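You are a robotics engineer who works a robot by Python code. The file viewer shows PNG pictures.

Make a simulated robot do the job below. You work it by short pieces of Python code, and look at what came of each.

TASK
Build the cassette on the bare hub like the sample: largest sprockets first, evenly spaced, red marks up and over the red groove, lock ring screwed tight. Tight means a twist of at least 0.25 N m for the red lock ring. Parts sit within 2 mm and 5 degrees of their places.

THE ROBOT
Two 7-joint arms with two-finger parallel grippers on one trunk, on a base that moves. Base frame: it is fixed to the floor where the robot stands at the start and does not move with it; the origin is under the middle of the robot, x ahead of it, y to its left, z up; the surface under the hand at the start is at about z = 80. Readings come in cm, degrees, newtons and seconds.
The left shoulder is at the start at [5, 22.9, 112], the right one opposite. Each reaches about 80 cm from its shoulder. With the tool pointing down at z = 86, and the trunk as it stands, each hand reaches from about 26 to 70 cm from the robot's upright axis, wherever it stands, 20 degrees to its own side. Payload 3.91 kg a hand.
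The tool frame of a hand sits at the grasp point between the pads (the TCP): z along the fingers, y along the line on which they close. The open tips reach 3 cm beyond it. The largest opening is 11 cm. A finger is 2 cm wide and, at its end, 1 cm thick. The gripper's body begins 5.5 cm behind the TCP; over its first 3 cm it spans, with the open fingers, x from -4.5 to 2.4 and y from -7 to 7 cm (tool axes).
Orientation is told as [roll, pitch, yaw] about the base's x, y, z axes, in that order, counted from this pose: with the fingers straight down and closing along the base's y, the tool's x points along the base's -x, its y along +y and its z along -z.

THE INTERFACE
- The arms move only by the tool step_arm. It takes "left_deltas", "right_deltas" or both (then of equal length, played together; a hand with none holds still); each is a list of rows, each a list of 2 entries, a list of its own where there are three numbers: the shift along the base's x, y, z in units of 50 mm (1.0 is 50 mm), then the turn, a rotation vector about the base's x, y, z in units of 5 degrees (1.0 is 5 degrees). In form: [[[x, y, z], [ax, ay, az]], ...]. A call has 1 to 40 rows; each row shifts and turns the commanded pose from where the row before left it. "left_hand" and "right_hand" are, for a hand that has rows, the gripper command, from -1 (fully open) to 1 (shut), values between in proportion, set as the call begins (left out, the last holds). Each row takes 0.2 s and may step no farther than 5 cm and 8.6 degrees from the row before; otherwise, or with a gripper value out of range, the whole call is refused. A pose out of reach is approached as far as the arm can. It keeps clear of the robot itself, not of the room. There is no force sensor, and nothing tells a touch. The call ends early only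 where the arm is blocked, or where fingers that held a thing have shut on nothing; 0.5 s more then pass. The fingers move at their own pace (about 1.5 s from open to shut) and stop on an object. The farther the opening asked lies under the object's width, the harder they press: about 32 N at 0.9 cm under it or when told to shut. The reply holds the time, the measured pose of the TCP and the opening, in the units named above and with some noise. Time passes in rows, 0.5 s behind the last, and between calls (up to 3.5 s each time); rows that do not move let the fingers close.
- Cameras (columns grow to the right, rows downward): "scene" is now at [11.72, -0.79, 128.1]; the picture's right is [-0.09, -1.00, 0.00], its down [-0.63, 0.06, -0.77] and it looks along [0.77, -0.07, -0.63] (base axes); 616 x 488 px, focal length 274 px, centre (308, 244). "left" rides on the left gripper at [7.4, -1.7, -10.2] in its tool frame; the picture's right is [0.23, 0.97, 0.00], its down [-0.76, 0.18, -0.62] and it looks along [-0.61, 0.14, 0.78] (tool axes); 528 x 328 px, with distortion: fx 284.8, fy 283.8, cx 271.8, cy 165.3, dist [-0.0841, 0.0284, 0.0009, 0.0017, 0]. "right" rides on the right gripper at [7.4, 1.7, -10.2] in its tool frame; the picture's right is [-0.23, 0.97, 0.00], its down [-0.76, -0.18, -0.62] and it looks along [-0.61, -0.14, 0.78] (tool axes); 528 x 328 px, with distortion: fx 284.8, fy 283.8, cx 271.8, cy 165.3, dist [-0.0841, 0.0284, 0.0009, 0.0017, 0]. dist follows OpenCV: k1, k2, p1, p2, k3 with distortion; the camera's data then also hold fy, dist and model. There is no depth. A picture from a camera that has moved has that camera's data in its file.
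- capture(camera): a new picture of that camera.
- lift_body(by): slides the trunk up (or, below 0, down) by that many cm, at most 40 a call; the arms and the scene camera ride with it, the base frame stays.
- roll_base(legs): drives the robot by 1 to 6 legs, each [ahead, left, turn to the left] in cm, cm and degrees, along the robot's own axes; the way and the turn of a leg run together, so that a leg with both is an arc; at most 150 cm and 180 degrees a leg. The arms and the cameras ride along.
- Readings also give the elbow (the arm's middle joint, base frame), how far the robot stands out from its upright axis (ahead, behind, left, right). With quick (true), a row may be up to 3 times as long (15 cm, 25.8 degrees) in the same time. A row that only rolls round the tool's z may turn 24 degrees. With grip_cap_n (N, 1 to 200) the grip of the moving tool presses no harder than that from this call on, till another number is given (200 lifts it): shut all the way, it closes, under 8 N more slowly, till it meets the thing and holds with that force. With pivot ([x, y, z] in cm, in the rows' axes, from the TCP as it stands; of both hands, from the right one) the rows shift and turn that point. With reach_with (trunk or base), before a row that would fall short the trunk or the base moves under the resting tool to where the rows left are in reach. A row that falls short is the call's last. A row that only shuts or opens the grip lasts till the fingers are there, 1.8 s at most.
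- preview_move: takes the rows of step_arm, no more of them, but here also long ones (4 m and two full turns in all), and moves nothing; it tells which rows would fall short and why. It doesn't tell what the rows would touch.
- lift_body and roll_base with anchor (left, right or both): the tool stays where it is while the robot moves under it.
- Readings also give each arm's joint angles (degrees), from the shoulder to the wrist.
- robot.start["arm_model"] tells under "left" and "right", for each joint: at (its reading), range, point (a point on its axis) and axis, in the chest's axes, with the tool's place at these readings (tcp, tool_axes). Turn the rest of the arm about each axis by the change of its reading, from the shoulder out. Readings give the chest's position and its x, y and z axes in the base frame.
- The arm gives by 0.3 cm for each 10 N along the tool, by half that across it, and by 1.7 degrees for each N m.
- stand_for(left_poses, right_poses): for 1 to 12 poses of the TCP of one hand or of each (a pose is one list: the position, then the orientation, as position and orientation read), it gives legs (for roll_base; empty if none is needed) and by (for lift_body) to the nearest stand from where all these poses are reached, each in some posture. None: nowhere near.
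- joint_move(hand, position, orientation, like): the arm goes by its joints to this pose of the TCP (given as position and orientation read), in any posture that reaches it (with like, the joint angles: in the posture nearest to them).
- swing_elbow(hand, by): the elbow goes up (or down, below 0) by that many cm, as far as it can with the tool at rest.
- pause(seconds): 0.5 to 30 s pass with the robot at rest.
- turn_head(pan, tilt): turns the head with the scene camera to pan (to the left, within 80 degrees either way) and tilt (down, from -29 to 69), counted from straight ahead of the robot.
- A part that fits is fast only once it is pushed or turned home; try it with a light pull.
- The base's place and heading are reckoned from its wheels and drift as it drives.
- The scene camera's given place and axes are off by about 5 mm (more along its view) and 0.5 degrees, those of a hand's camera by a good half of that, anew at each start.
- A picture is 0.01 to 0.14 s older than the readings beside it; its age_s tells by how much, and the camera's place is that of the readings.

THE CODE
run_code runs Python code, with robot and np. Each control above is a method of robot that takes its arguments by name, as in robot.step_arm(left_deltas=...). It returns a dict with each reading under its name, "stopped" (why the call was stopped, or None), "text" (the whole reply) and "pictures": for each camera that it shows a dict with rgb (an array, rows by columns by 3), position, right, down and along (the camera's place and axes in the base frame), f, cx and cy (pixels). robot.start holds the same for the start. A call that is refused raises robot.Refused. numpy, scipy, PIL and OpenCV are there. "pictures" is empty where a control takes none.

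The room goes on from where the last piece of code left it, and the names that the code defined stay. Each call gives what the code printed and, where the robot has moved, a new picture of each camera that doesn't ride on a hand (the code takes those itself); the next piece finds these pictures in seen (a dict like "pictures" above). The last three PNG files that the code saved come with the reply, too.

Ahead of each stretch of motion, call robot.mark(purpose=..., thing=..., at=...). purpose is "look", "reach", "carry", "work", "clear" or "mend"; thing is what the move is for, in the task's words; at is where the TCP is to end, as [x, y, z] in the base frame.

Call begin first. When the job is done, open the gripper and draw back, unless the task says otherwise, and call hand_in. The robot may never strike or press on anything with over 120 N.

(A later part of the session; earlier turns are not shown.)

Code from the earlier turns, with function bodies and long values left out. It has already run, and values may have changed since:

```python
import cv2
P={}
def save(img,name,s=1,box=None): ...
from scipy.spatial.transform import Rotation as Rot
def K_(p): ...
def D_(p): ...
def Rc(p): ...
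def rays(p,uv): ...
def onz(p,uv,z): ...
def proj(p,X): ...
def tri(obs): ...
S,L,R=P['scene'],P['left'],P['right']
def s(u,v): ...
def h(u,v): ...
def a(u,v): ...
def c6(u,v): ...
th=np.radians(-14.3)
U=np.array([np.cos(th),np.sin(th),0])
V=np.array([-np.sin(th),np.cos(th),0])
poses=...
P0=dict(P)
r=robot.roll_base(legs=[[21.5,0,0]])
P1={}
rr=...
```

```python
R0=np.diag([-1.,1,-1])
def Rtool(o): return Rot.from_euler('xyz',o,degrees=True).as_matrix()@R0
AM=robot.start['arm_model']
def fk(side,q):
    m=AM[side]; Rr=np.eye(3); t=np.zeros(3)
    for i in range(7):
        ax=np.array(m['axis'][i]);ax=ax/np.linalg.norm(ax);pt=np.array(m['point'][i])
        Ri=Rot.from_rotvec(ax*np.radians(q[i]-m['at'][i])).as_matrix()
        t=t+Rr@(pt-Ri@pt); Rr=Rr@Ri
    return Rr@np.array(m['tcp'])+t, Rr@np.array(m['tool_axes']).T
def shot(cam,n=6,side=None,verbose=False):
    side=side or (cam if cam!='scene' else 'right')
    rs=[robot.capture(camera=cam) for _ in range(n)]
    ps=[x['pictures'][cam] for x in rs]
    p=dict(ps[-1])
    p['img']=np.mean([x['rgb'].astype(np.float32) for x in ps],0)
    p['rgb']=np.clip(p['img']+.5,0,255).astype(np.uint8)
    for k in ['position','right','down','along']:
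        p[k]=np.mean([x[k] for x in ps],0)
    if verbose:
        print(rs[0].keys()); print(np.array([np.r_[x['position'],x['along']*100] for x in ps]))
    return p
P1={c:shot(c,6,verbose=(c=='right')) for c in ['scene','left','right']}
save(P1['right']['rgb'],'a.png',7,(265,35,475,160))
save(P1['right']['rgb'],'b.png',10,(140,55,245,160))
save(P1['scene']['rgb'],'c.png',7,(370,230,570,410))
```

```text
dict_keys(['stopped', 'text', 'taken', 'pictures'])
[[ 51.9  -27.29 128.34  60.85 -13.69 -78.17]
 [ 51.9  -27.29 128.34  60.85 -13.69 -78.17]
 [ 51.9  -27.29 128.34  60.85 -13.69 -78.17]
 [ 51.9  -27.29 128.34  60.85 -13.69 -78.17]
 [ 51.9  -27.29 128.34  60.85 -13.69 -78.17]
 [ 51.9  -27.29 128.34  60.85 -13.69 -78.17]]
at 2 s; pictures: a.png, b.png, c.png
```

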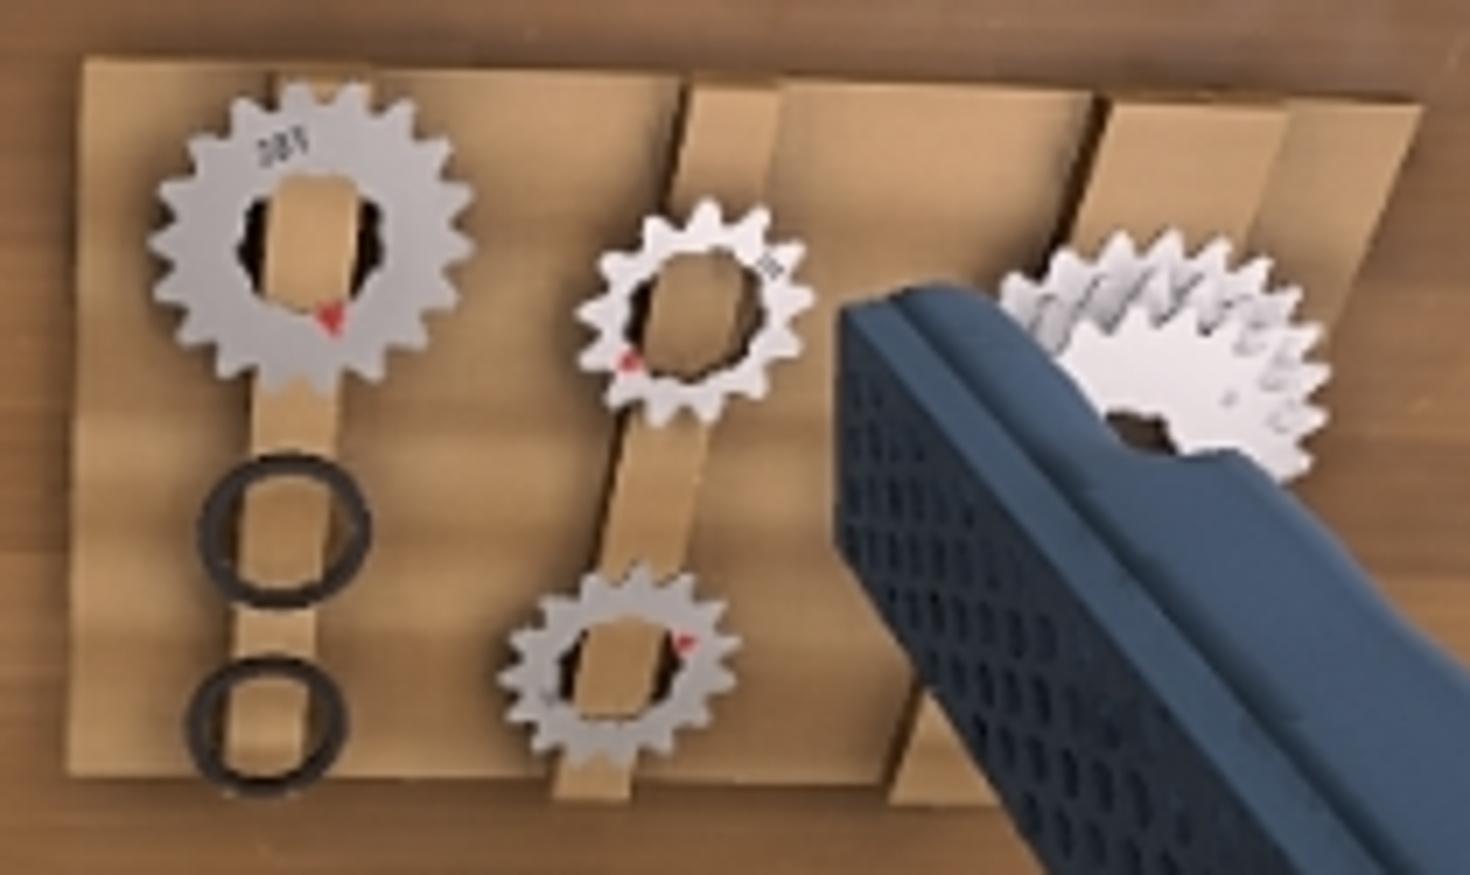

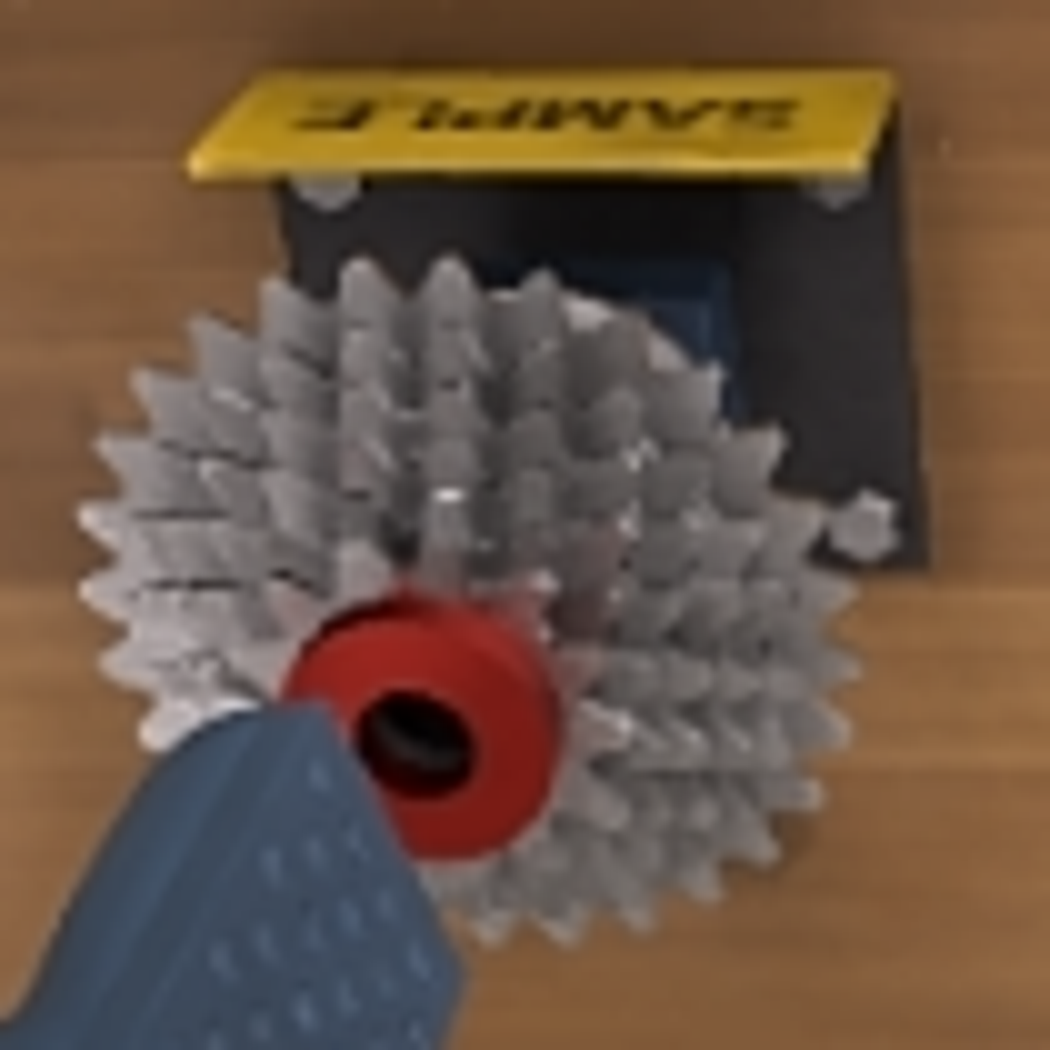

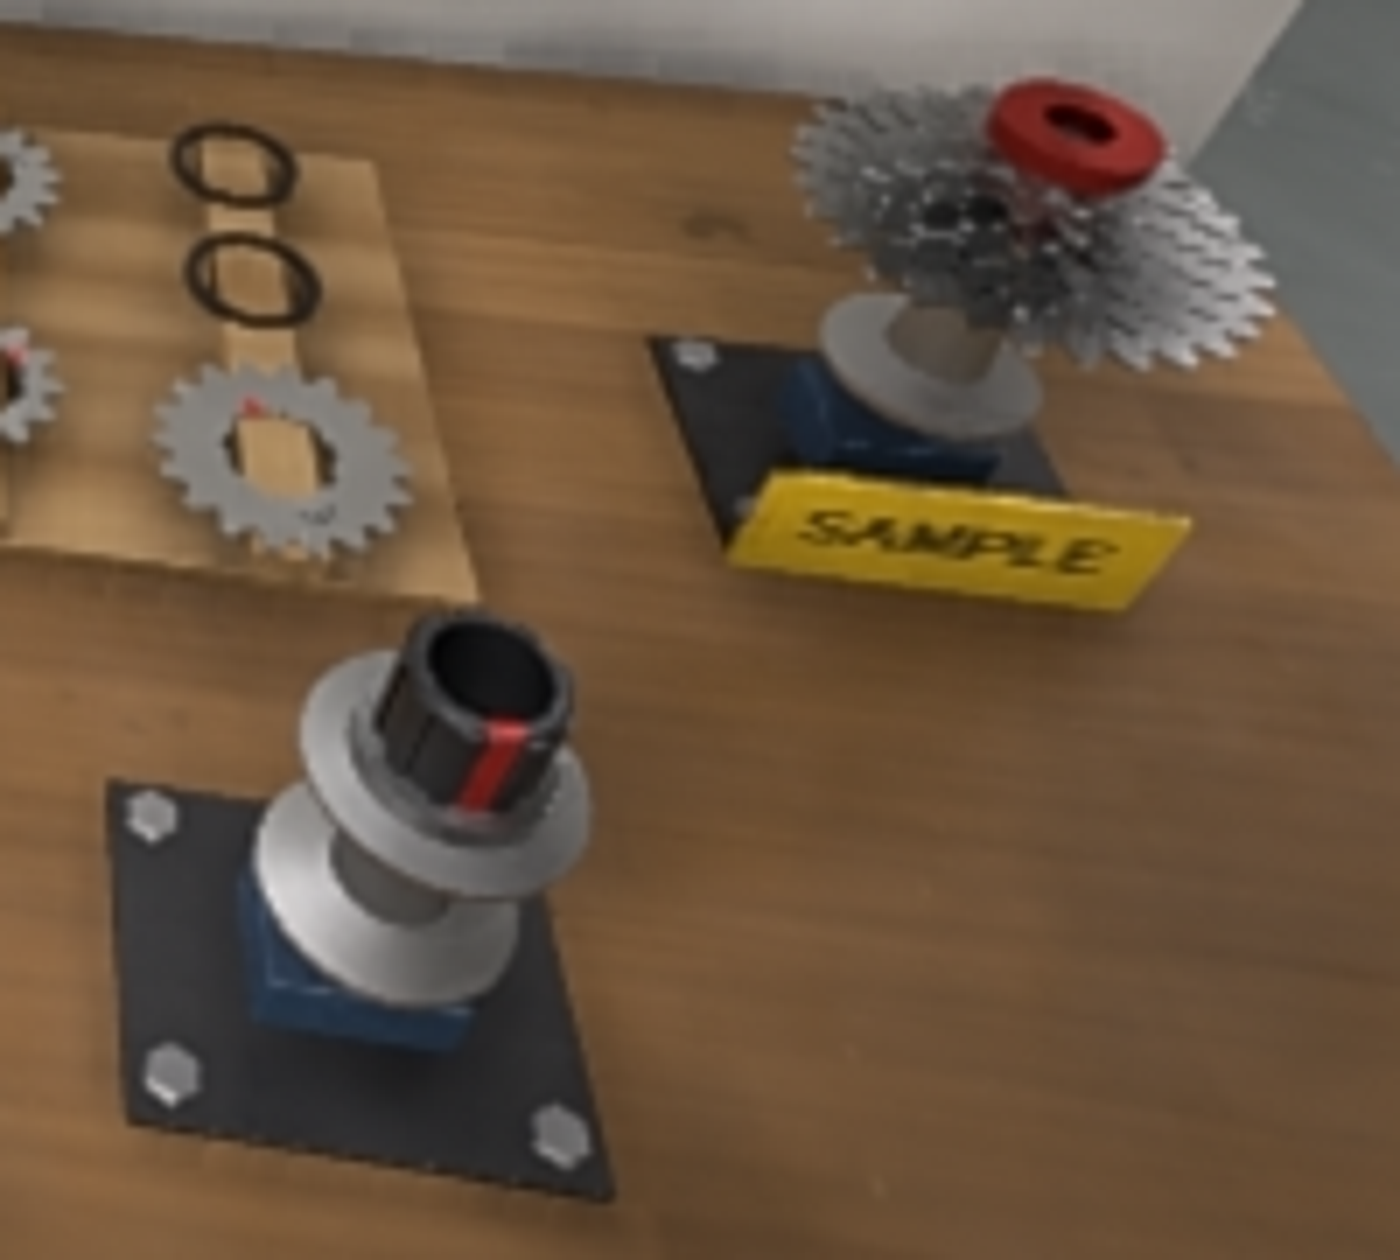

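```python
CMD={'right':dict(p=np.array([59.22,-28.98,118.07]),R=Rot.from_euler('xyz',[0,0,0.5],degrees=True)),
     'left':dict(p=np.array([67.63,10.76,116.68]),R=Rot.from_euler('xyz',[0,0.05,0.37],degrees=True))}
YAW={'right':0.5,'left':0.37}
LOG=[]
def gcmd(w): return float(np.clip(1-2*w/11.0,-1,1))
def plan(side,wps,vmax=3.5,wmax=8.0,nmin=2):
    # wps: list of (x,y,z,yaw); smooth path with rounded corners and eased ends
    pts=np.array([np.r_[CMD[side]['p'],YAW[side]]]+[list(w) for w in wps],float)
    d=np.diff(pts,axis=0)
    cost=np.maximum(np.linalg.norm(d[:,:3],axis=1)/vmax,np.abs(d[:,3])/wmax)+1e-9
    cs=np.r_[0,np.cumsum(cost)];T=cs[-1]
    n=nmin
    while True:
        k=np.arange(n); w=np.minimum(1,np.minimum((k+1)/2.5,(n-k)/2.5))
        if w.sum()>=T: break
        n+=1
    sN=np.r_[0,np.cumsum(w)]/w.sum()*T
    path=np.stack([np.interp(sN,cs,pts[:,i]) for i in range(4)],1)
    dd=np.diff(path,axis=0)
    return [[[float(v) for v in x[:3]/5],[0.,0.,float(x[3]/5)]] for x in dd],path
def report(r,side):
    print('t',r['clock'],'stop',r['stopped'],'pos',r[side+'_position'],'ori',r[side+'_orientation'],'w',r[side+'_grip_width'],'q',r[side+'_joint angles'],'elb',r[side+'_elbow'],'chest',r['chest position'],'| cmd',CMD[side]['p'],round(YAW[side],2))
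def go(side,wps,w=None,hold=0,vmax=3.5,wmax=8.0,nmin=2,**kw):
    rows,path=plan(side,wps,vmax,wmax,nmin)
    rows+= [[[0,0,0],[0,0,0]]]*hold
    a={side+'_deltas':rows}
    if w is not None: a[side+'_hand']=gcmd(w)
    r=robot.step_arm(**a,**kw)
    CMD[side]['p']=path[-1,:3].copy();YAW[side]=float(path[-1,3])
    report(r,side); LOG.append((side,r,path[-1].copy()))
    global last; last=r
    return r
def prev(side,wps):
    pts=np.array([np.r_[CMD[side]['p'],YAW[side]]]+[list(w) for w in wps],float)
    rows=[[[float(v) for v in x[:3]/5],[0.,0.,float(x[3]/5)]] for x in np.diff(pts,axis=0)]
    print(robot.preview_move(**{side+'_deltas':rows})['text'])
prev('right',[(54.5,-21.3,102,0),(66,-14,102,0),(78,-6.7,92,0),(78,-6.7,86,0),(76,-8,99,-5),(54,-21.3,100,-73),(54,-21.3,94,-73)])
prev('right',[(54.5,-21.3,102,0),(66,-24,102,-14),(82.3,-28.4,92,-14),(82.3,-28.4,85,-14),(82,-28,99,-14),(54,-21.3,100,-14),(82.4,-18.7,95,-40),(82.4,-18.7,85,-40),(82.4,-18.7,98,-40),(54,-21.3,100,17)])
prev('right',[(54.5,-21.3,102,0),(69,-25,98,-14),(69,-25,85,-14),(69,-25,99,-50),(54,-21.3,100,-216)])
print(P1['left']['position'])
```

```text
right hand would fall short: row 3, 4, 5, 6 (row 3: joint 1, 2 at its end (1 is at the shoulder); short by 14.9 cm and 0.0 degrees; another posture of the arm reaches the last pose; with reach_with the robot looks for a place from which the rows are in reach)
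right hand would fall short: row 3, 4, 5, 7, 8, 9, 10 (row 3: joint 1, 2 at its end (1 is at the shoulder); short by 5.0 cm and 0.0 degrees; another posture of the arm reaches the last pose; with reach_with the robot looks for a place from which the rows are in reach)
every row is in reach
[ 60.31   8.88 127.12]
at 2 s; pictures: scene
```

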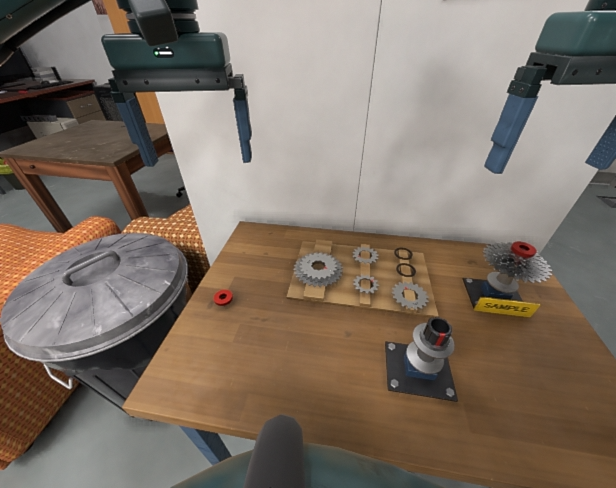

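```python
from scipy.optimize import least_squares
CH=np.array([20.78,0.0,112.0]); RCH=Rot.from_euler('z',0.42,degrees=True).as_matrix()
def fkall(side,q):
    m=AM[side]; Rr=np.eye(3); t=np.zeros(3);pts=[]
    for i in range(7):
        ax=np.array(m['axis'][i]);ax=ax/np.linalg.norm(ax);pt=np.array(m['point'][i])
        pts.append(Rr@pt+t)
        Ri=Rot.from_rotvec(ax*np.radians(q[i]-m['at'][i])).as_matrix()
        t=t+Rr@(pt-Ri@pt); Rr=Rr@Ri
    return RCH@(Rr@np.array(m['tcp'])+t)+CH, RCH@Rr@np.array(m['tool_axes']).T, np.array(pts)@RCH.T+CH
def ik(side,p,yaw,q0,ez=None):
    rg=np.array(AM[side]['range']);Rt=Rtool([0,0,yaw])
    def f(q):
        a,b,pts=fkall(side,q)
        return np.r_[a-p,20*Rot.from_matrix(b@Rt.T).as_rotvec(),0.05*(pts[3,2]-ez) if ez else 0]
    s_=least_squares(f,np.clip(q0,rg[:,0]+.01,rg[:,1]-.01),bounds=(rg[:,0],rg[:,1]))
    return s_.x,np.abs(s_.fun[:6]).max(),fkall(side,s_.x)[2][3]
qn=np.array([-16.3,133.2,39,100.5,-46.4,95.6,-146])
print(fkall('right',qn)[0])
qg=np.array([130,40,-100,100,-50,90,-130.])
for p_,yw in [((55,-22,108),0),((54,-21.3,97),0),((54,-21.3,97),-200),((78,-6.7,86),0),((82.3,-28.4,85),-14),((82.4,-18.7,85),-14),((69,-25,85),-14)]:
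    for ez in [112,120,128,135]:
        print(p_,yw,ez,*ik('right',np.array(p_),yw,qg if yw>-100 else qg*[1,1,1,1,1,1,-.5],ez))
for ez in [120,128,135]:
    qe=ik('right',np.array([55,-22,108]),0,qg,ez)[0]
    for t in np.linspace(0,1,9):
        a_,b_,pts=fkall('right',qn+(qe-qn)*t);print(ez,t,a_,b_[:,2],pts[3])
```

```text
[ 59.16 -28.93 118.14]
(55, -22, 108) 0 112 [  92.18   55.11  -60.62  122.84  -70.73  115.   -107.2 ] 0.005369878342207932 [ 45.25 -47.15 113.71]
(55, -22, 108) 0 120 [ 116.63   58.75  -89.22  122.84  -65.24  101.89 -112.77] 5.684341886080802e-14 [ 42.04 -48.2  120.  ]
(55, -22, 108) 0 128 [ 147.07   53.38 -125.02  122.84  -56.5    85.98 -121.61] 3.4074076893375604e-11 [ 37.86 -46.68 128.  ]
(55, -22, 108) 0 135 [ 163.82   41.54 -147.    122.84  -45.87   72.86 -132.3 ] 0.0010431766446856727 [ 34.38 -42.54 134.51]
(54, -21.3, 97) 0 112 [  88.77   61.12  -79.63  132.22  -84.16   97.27 -108.16] 2.842170943040401e-14 [ 42.85 -48.93 112.  ]
(54, -21.3, 97) 0 120 [ 119.96   59.16 -114.37  132.22  -77.63   81.51 -110.68] 1.2317258324401337e-10 [ 41.68 -48.43 120.  ]
(54, -21.3, 97) 0 128 [ 142.48   48.81 -140.84  132.22  -69.15   65.06 -115.78] 1.4257540048932943e-14 [ 40.36 -45.25 128.  ]
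(54, -21.3, 97) 0 135 [ 147.26   44.24 -147.    132.21  -65.64   59.75 -118.25] 0.011265215221627045 [ 39.94 -43.6  130.41]
(54, -21.3, 97) -200 112 [ 88.77  61.11 -79.63 132.23 -84.16  97.27  91.85] 4.263256414560601e-14 [ 42.85 -48.93 112.  ]
(54, -21.3, 97) -200 120 [ 119.95   59.16 -114.36  132.23  -77.63   81.51   89.34] 4.575184675559285e-11 [ 41.68 -48.43 120.  ]
(54, -21.3, 97) -200 128 [ 142.48   48.81 -140.83  132.23  -69.15   65.06   84.23] 1.4122899944305819e-12 [ 40.36 -45.25 128.  ]
(54, -21.3, 97) -200 135 [ 147.27   44.23 -147.    132.22  -65.63   59.74   81.76] 0.011257577058358947 [ 39.94 -43.6  130.42]
(78, -6.7, 86) 0 112 [  91.12   11.22 -107.4    59.47  -80.1    75.84 -132.74] 7.23243687161812e-12 [ 56.76 -26.79 112.  ]
(78, -6.7, 86) 0 120 [ 107.66   -1.39 -147.     59.47  -37.45   57.47 -144.77] 0.000438144118717787 [ 55.95 -20.79 119.79]
(78, -6.7, 86) 0 128 [ 107.73   -1.36 -147.     59.61  -37.49   57.38 -144.7 ] 0.016979585552633125 [ 55.94 -20.81 119.83]
(78, -6.7, 86) 0 135 [ 107.8    -1.33 -147.     59.74  -37.53   57.3  -144.65] 0.03136937532434558 [ 55.93 -20.83 119.86]
(82.3, -28.4, 85) -14 112 [  91.7    28.15 -114.52   48.88  -72.75   73.4  -147.71] 2.1316282072803006e-14 [ 54.25 -35.67 112.  ]
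(82.3, -28.4, 85) -14 120 [ 102.04   20.04 -147.     48.96  -41.89   62.55 -155.12] 0.00820777426893926 [ 55.22 -32.24 116.5 ]
(82.3, -28.4, 85) -14 128 [ 102.12   20.1  -147.     49.16  -41.98   62.44 -155.03] 0.026711826076265766 [ 55.2  -32.27 116.54]
(82.3, -28.4, 85) -14 135 [ 102.2    20.15 -147.     49.33  -42.05   62.35 -154.95] 0.04271215537052342 [ 55.19 -32.3  116.58]
(82.4, -18.7, 85) -14 112 [  91.58   18.37 -114.17   48.98  -72.81   73.4  -137.82] 2.3803181647963356e-13 [ 56.01 -30.67 112.  ]
(82.4, -18.7, 85) -14 120 [ 102.03    9.71 -147.     49.06  -39.58   61.91 -146.04] 0.008226792765640312 [ 56.39 -26.79 116.76]
(82.4, -18.7, 85) -14 128 [ 102.12    9.77 -147.     49.27  -39.65   61.79 -145.95] 0.028235203319539437 [ 56.38 -26.82 116.81]
(82.4, -18.7, 85) -14 135 [ 102.2     9.82 -147.     49.45  -39.71   61.68 -145.87] 0.04554674668685266 [ 56.37 -26.85 116.85]
(69, -25, 85) -14 112 [  91.51   49.05 -106.56   95.88  -90.59   74.56 -118.81] 3.907985046680551e-13 [ 47.89 -44.85 112.  ]
(69, -25, 85) -14 120 [ 112.27   39.61 -137.71   95.88  -73.53   56.68 -121.54] 1.4210854715202004e-14 [ 49.55 -41.41 120.  ]
(69, -25, 85) -14 128 [ 117.37   34.33 -147.     95.89  -65.77   50.25 -124.49] 0.007922087530118915 [ 50.13 -39.26 122.56]
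(69, -25, 85) -14 135 [ 117.38   34.32 -147.     95.91  -65.78   50.26 -124.47] 0.01809413434479268 [ 50.13 -39.26 122.56]
120 0.0 [ 59.16 -28.93 118.14] [ 0.  0. -1.] [ 33.82 -44.54 132.81]
120 0.125 [ 56.17 -36.08 118.01] [ 0.06  0.07 -1.  ] [ 27.88 -48.15 129.94]
120 0.25 [ 53.64 -40.05 115.55] [ 0.09  0.18 -0.98] [ 24.24 -50.97 125.12]
120 0.375 [ 52.7  -40.6  112.06] [ 0.09  0.3  -0.95] [ 23.48 -52.87 119.64]
120 0.5 [ 53.27 -38.16 109.06] [ 0.06  0.4  -0.92] [ 25.51 -53.79 114.91]
120 0.625 [ 54.45 -33.75 107.4 ] [ 0.01  0.43 -0.9 ] [ 29.64 -53.71 112.15]
120 0.75 [ 55.27 -28.73 107.04] [-0.04  0.37 -0.93] [ 34.67 -52.68 112.11]
120 0.875 [ 55.35 -24.44 107.38] [-0.05  0.22 -0.97] [ 39.22 -50.8  114.89]
120 1.0 [ 55. -22. 108.] [ 0. -0. -1.] [ 42.04 -48.2  120.  ]
128 0.0 [ 59.16 -28.93 118.14] [ 0.  0. -1.] [ 33.82 -44.54 132.81]
128 0.125 [ 56.03 -36.85 117.96] [ 0.09  0.11 -0.99] [ 26.77 -48.44 129.6 ]
128 0.25 [ 53.78 -40.54 114.87] [ 0.14  0.27 -0.95] [ 22.93 -51.4  123.9 ]
128 0.375 [ 53.73 -39.65 111.01] [ 0.15  0.44 -0.89] [ 22.99 -53.24 117.81]
128 0.5 [ 55.13 -35.14 108.44] [ 0.1   0.55 -0.83] [ 26.41 -53.89 113.5 ]
128 0.625 [ 56.26 -28.99 107.61] [ 0.01  0.57 -0.82] [ 31.62 -53.4  112.49]
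128 0.75 [ 56.23 -23.56 107.61] [-0.06  0.47 -0.88] [ 36.48 -51.91 115.22]
128 0.875 [ 55.53 -20.86 107.6 ] [-0.07  0.26 -0.96] [ 38.99 -49.6  120.93]
128 1.0 [ 55. -22. 108.] [ 0.  0. -1.] [ 37.86 -46.68 128.  ]
135 0.0 [ 59.16 -28.93 118.14] [ 0.  0. -1.] [ 33.82 -44.54 132.81]
135 0.125 [ 56.06 -37.11 117.55] [ 0.1   0.17 -0.98] [ 26.24 -48.94 128.88]
135 0.25 [ 54.41 -39.87 113.83] [ 0.17  0.38 -0.91] [ 22.86 -52.06 122.16]
135 0.375 [ 55.31 -36.95 110.06] [ 0.16  0.58 -0.8 ] [ 24.34 -53.67 115.68]
135 0.5 [ 56.9  -30.13 108.38] [ 0.06  0.69 -0.72] [ 29.43 -53.73 112.28]
135 0.625 [ 57.09 -22.55 108.21] [-0.08  0.67 -0.74] [ 35.51 -52.38 113.47]
135 0.75 [ 55.9  -17.48 107.83] [-0.15  0.51 -0.84] [ 39.6  -49.88 118.97]
135 0.875 [ 55.03 -17.17 107.1 ] [-0.11  0.27 -0.96] [ 39.49 -46.52 126.9 ]
135 1.0 [ 55. -22. 108.] [-0. -0. -1.] [ 34.38 -42.54 134.51]
at 2 s; pictures: none, as the robot has not moved
```

```python
qe=ik('right',np.array([55,-22,104.5]),0,qg,119)[0];print(qe)
robot.mark(purpose="look",thing="bare hub and its red groove, on the way to the largest sprockets",at=[55,-22,104.5])
r=robot.joint_move(hand='right',position=[55,-22,104.5],orientation=[0,0,0],like=[float(x) for x in qe])
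CMD['right']['p']=np.array([55,-22,104.5]);YAW['right']=0.
report(r,'right');last=r
VW={}
def view(name,cam='right',n=4):
    p=shot(cam,n); 
    if cam!='scene':
        p['tcp']=np.array(last[cam+'_position']);p['ori']=np.array(last[cam+'_orientation']);p['w']=last[cam+'_grip_width']
        p['cmd']=np.r_[CMD[cam]['p'],YAW[cam]];p['q']=np.array(last[cam+'_joint angles'])
        Rt=Rtool(p['ori'])
        print(name,'cam in tool',Rt.T@(p['position']-p['tcp']),np.round(100*Rt.T@p['along'],2),np.round(100*Rt.T@p['right'],2))
    VW[name]=p; return p
p=view('hub0')
save(p['rgb'],'a.png',2.5)
u,v=proj(p,[54,-21.3,92])[0].astype(int);print(u,v)
save(p['rgb'],'b.png',10,(u-55,max(v-55,0),u+55,v+55))
```

```text
[ 114.46   60.16  -93.26  126.03  -69.52   97.28 -112.73]
t 6.9 stop None pos [55.1, -22.06, 104.53] ori [0.1, -0.1, 0.0] w 10.98 q [115.7, 60.1, -94.5, 126.0, -69.3, 96.7, -112.9] elb [41.72, -48.4, 119.38] chest [20.77, 0.01, 111.96] | cmd [ 55.  -22.  104.5] 0.0
hub0 cam in tool [  7.28   1.81 -10.32] [-60.73 -14.41  78.12] [-22.93  97.34   0.13]
277 44
at 7 s; pictures: scene, a.png, b.png
```

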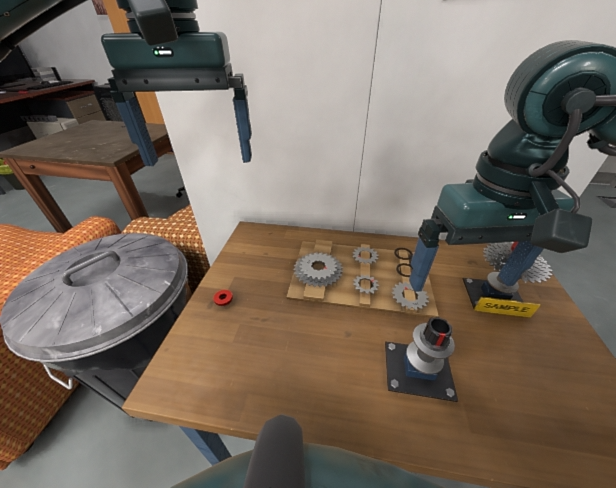

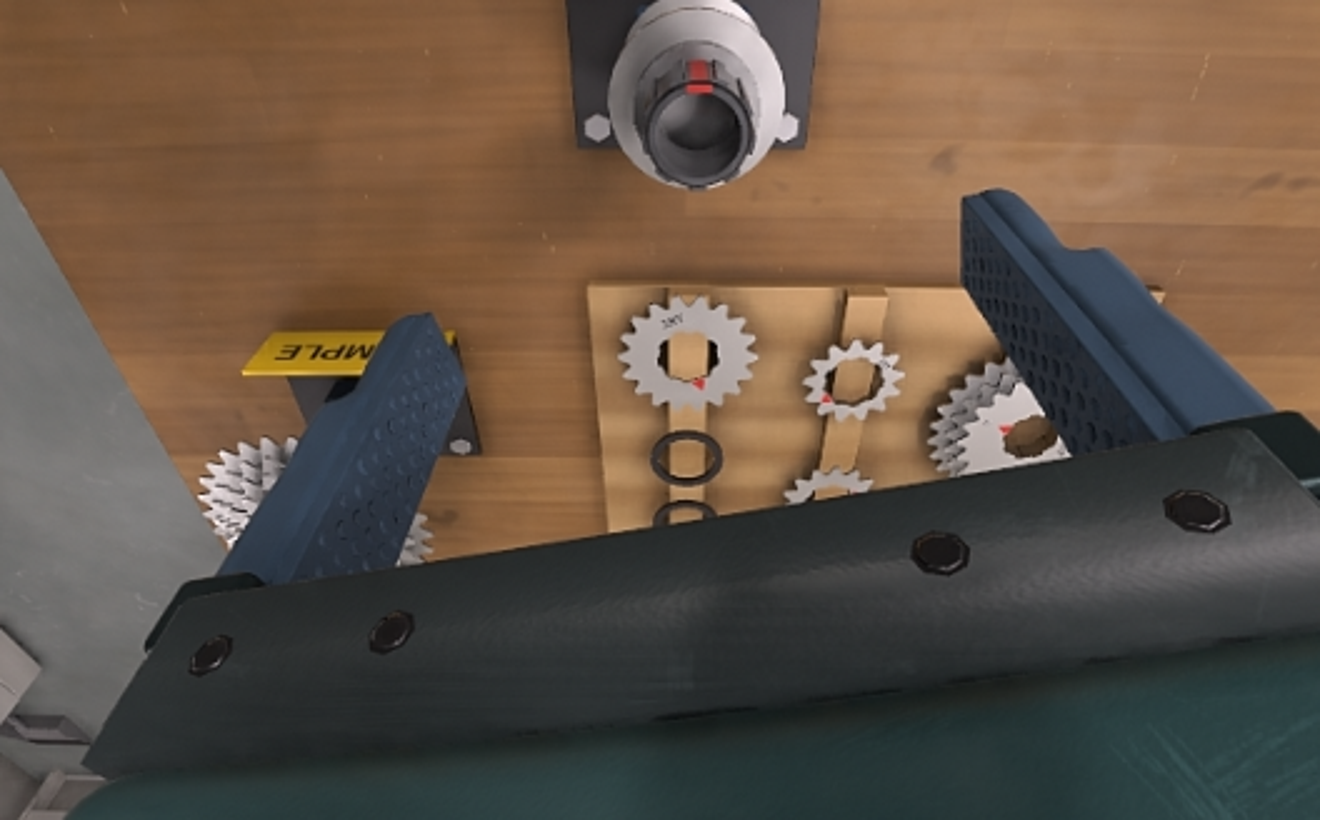

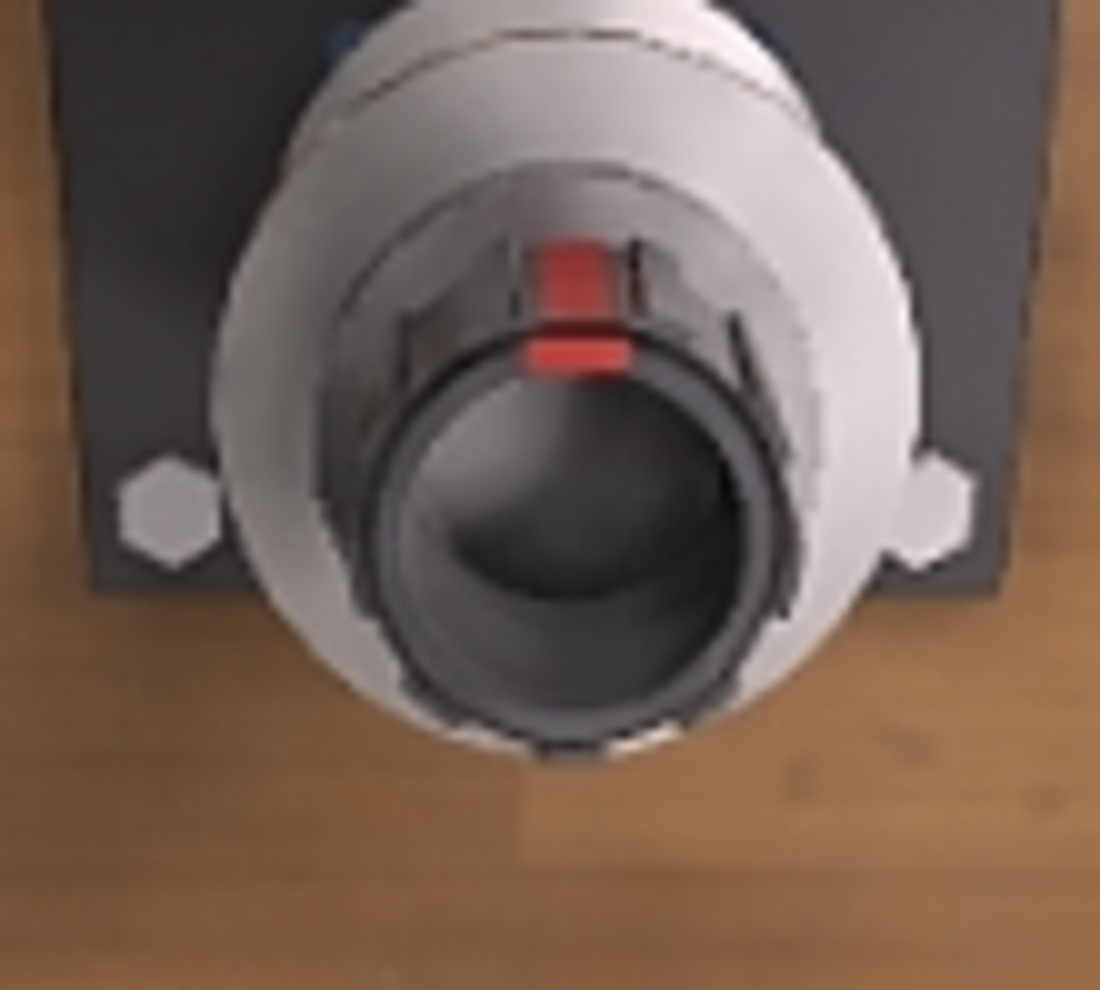

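```python
def rect(p,c,z,half=7,res=0.015,interp=cv2.INTER_CUBIC):
    n=int(2*half/res); g=(np.arange(n)-n/2+.5)*res
    X=c[0]-g[:,None]+0*g[None,:]; Y=c[1]-g[None,:]+0*g[:,None]
    uv=projf(p,np.stack([X,Y,np.full_like(X,z)],-1).reshape(-1,3)).reshape(n,n,2).astype(np.float32)
    return cv2.remap(p['rgb'],uv[...,0],uv[...,1],interp)
def projf(p,X):
    c=(np.asarray(X,float).reshape(-1,3)-p['position'])@Rc(p)
    return projc(p,c)
def projc(p,c):
    x=c[:,0]/c[:,2];y=c[:,1]/c[:,2];k1,k2,p1,p2,k3=D_(p);r2=x*x+y*y
    f=1+k1*r2+k2*r2*r2
    xd=x*f+2*p1*x*y+p2*(r2+2*x*x); yd=y*f+p1*(r2+2*y*y)+2*p2*x*y
    return np.stack([p['f']*xd+p['cx'],p.get('fy',p['f'])*yd+p['cy']],1)
ims=[rect(x,(78,-6.5),84,8,0.025) for x in [P1['left'],P0['left'],P1['scene'],VW['hub0']]]
save(np.vstack([np.hstack(ims[:2]),np.hstack(ims[2:])]),'a.png')
ims=[rect(x,(69,-25),82.5,5,0.015) for x in [P1['right'],P0['right'],P1['scene'],VW['hub0']]]
save(np.vstack([np.hstack(ims[:2]),np.hstack(ims[2:])]),'b.png')
ims=[rect(x,(54,-21.3),93.6,4,0.015) for x in [P0['right'],P1['scene'],VW['hub0']]]
save(np.hstack(ims),'c.png')
prev('right',[(66,-14,102,0),(78,-6.7,92,0),(78,-6.7,86,0),(76,-8,99,-5),(54,-21.3,100,-73),(54,-21.3,94,-73)])
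prev('right',[(66,-24,102,-14),(82.3,-28.4,92,-14),(82.3,-28.4,85,-14),(82,-28,99,-14),(54,-21.3,100,-14),(82.4,-18.7,95,-40),(82.4,-18.7,85,-40),(82.4,-18.7,98,-40),(54,-21.3,100,17)])
```

```text
every row is in reach
every row is in reach
at 7 s; pictures: scene, a.png, b.png, c.png
```

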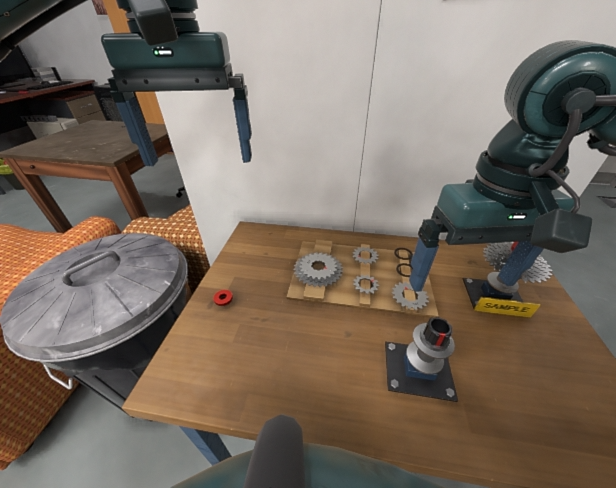

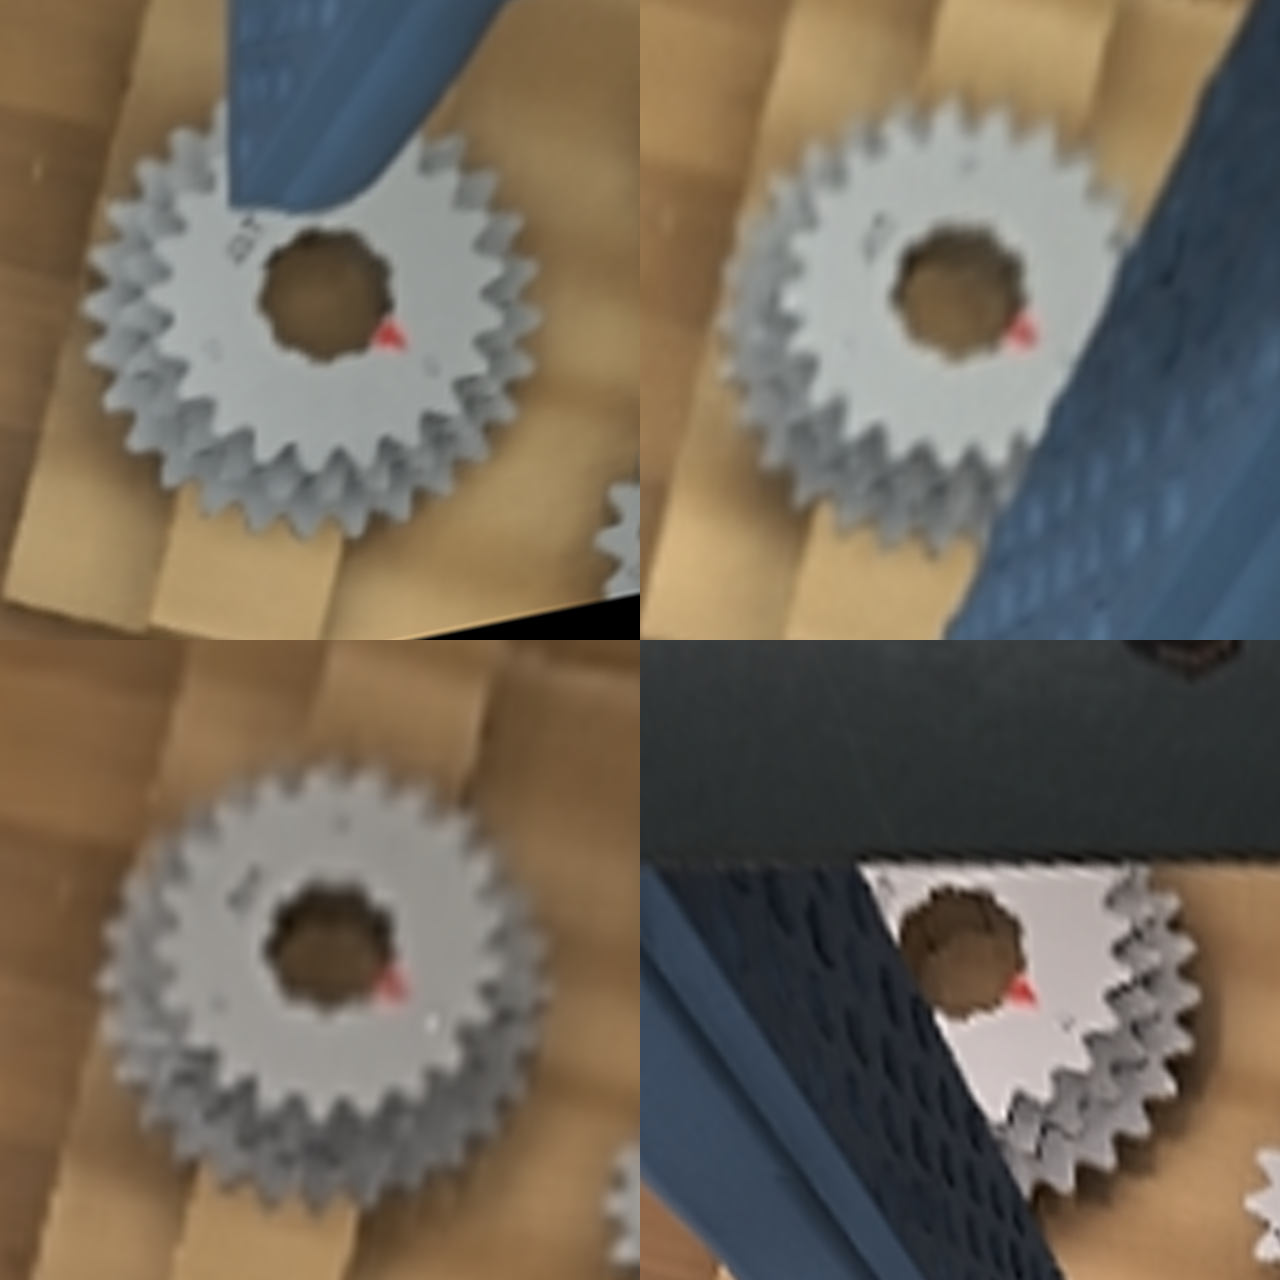

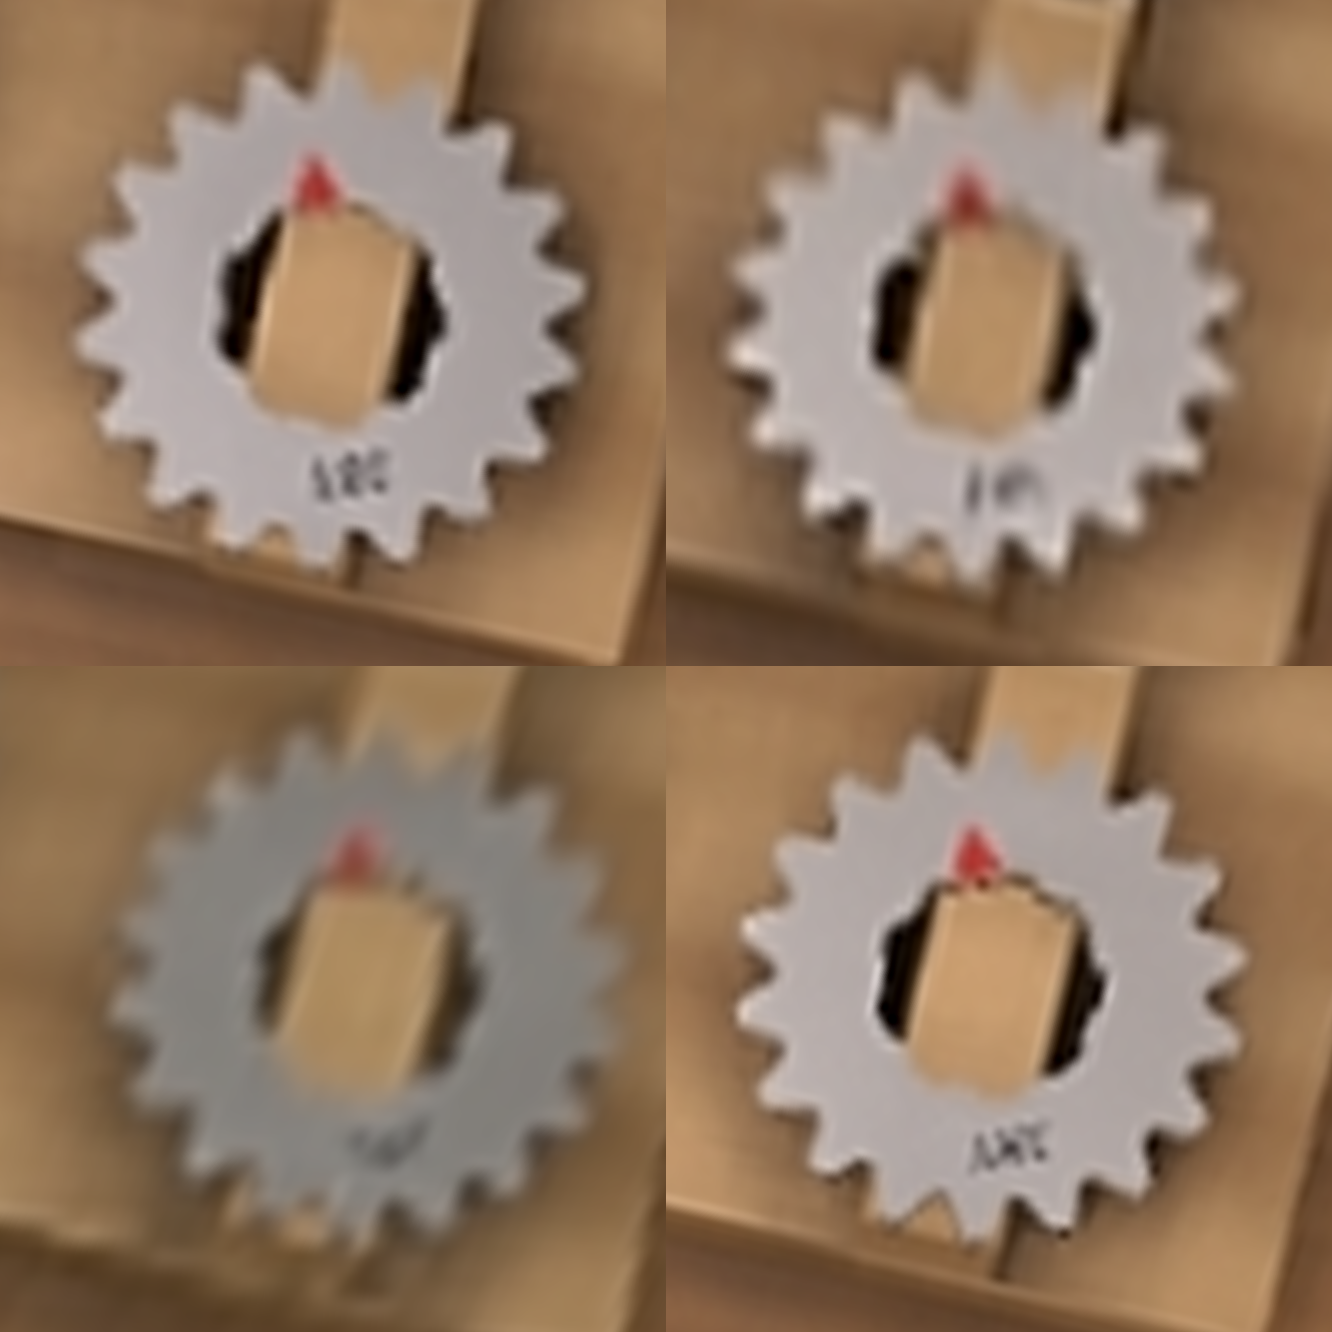

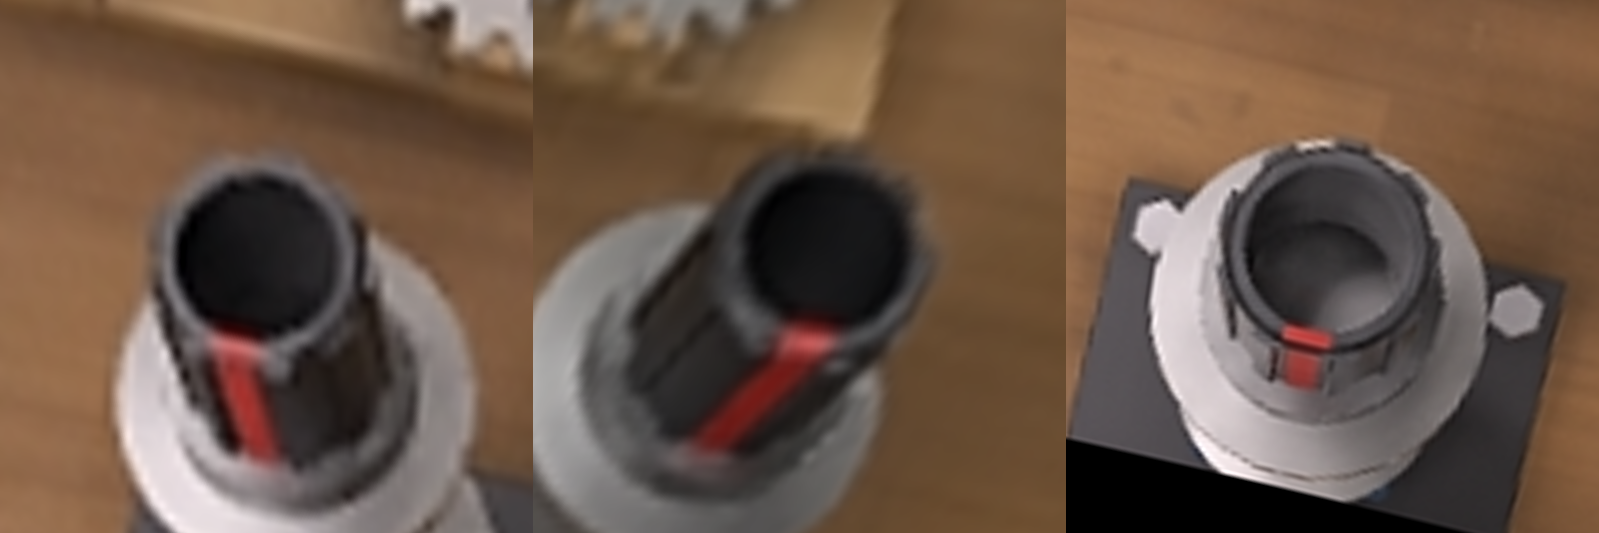

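```python
robot.mark(purpose="reach",thing="largest sprockets (the cluster)",at=[78.2,-6.6,86.3])
go('right',[(68,-13,100,0),(78.0,-6.6,92.5,0)])
p=view('cl0')
save(p['rgb'],'a.png',2.5)
save(rect(p,(78,-6.5),83.7,7,0.012),'b.png')
```

```text
t 9.8 stop None pos [77.99, -6.56, 92.35] ori [0.1, -0.1, 0.1] w 10.98 q [95.1, 12.9, -101.0, 61.9, -81.0, 83.6, -131.6] elb [56.48, -27.63, 114.48] chest [20.76, 0.02, 111.99] | cmd [78.  -6.6 92.5] 0.0
cl0 cam in tool [  7.29   1.6  -10.28] [-60.58 -14.48  78.24] [-22.98  97.33   0.22]
at 10 s; pictures: scene, a.png, b.png
```

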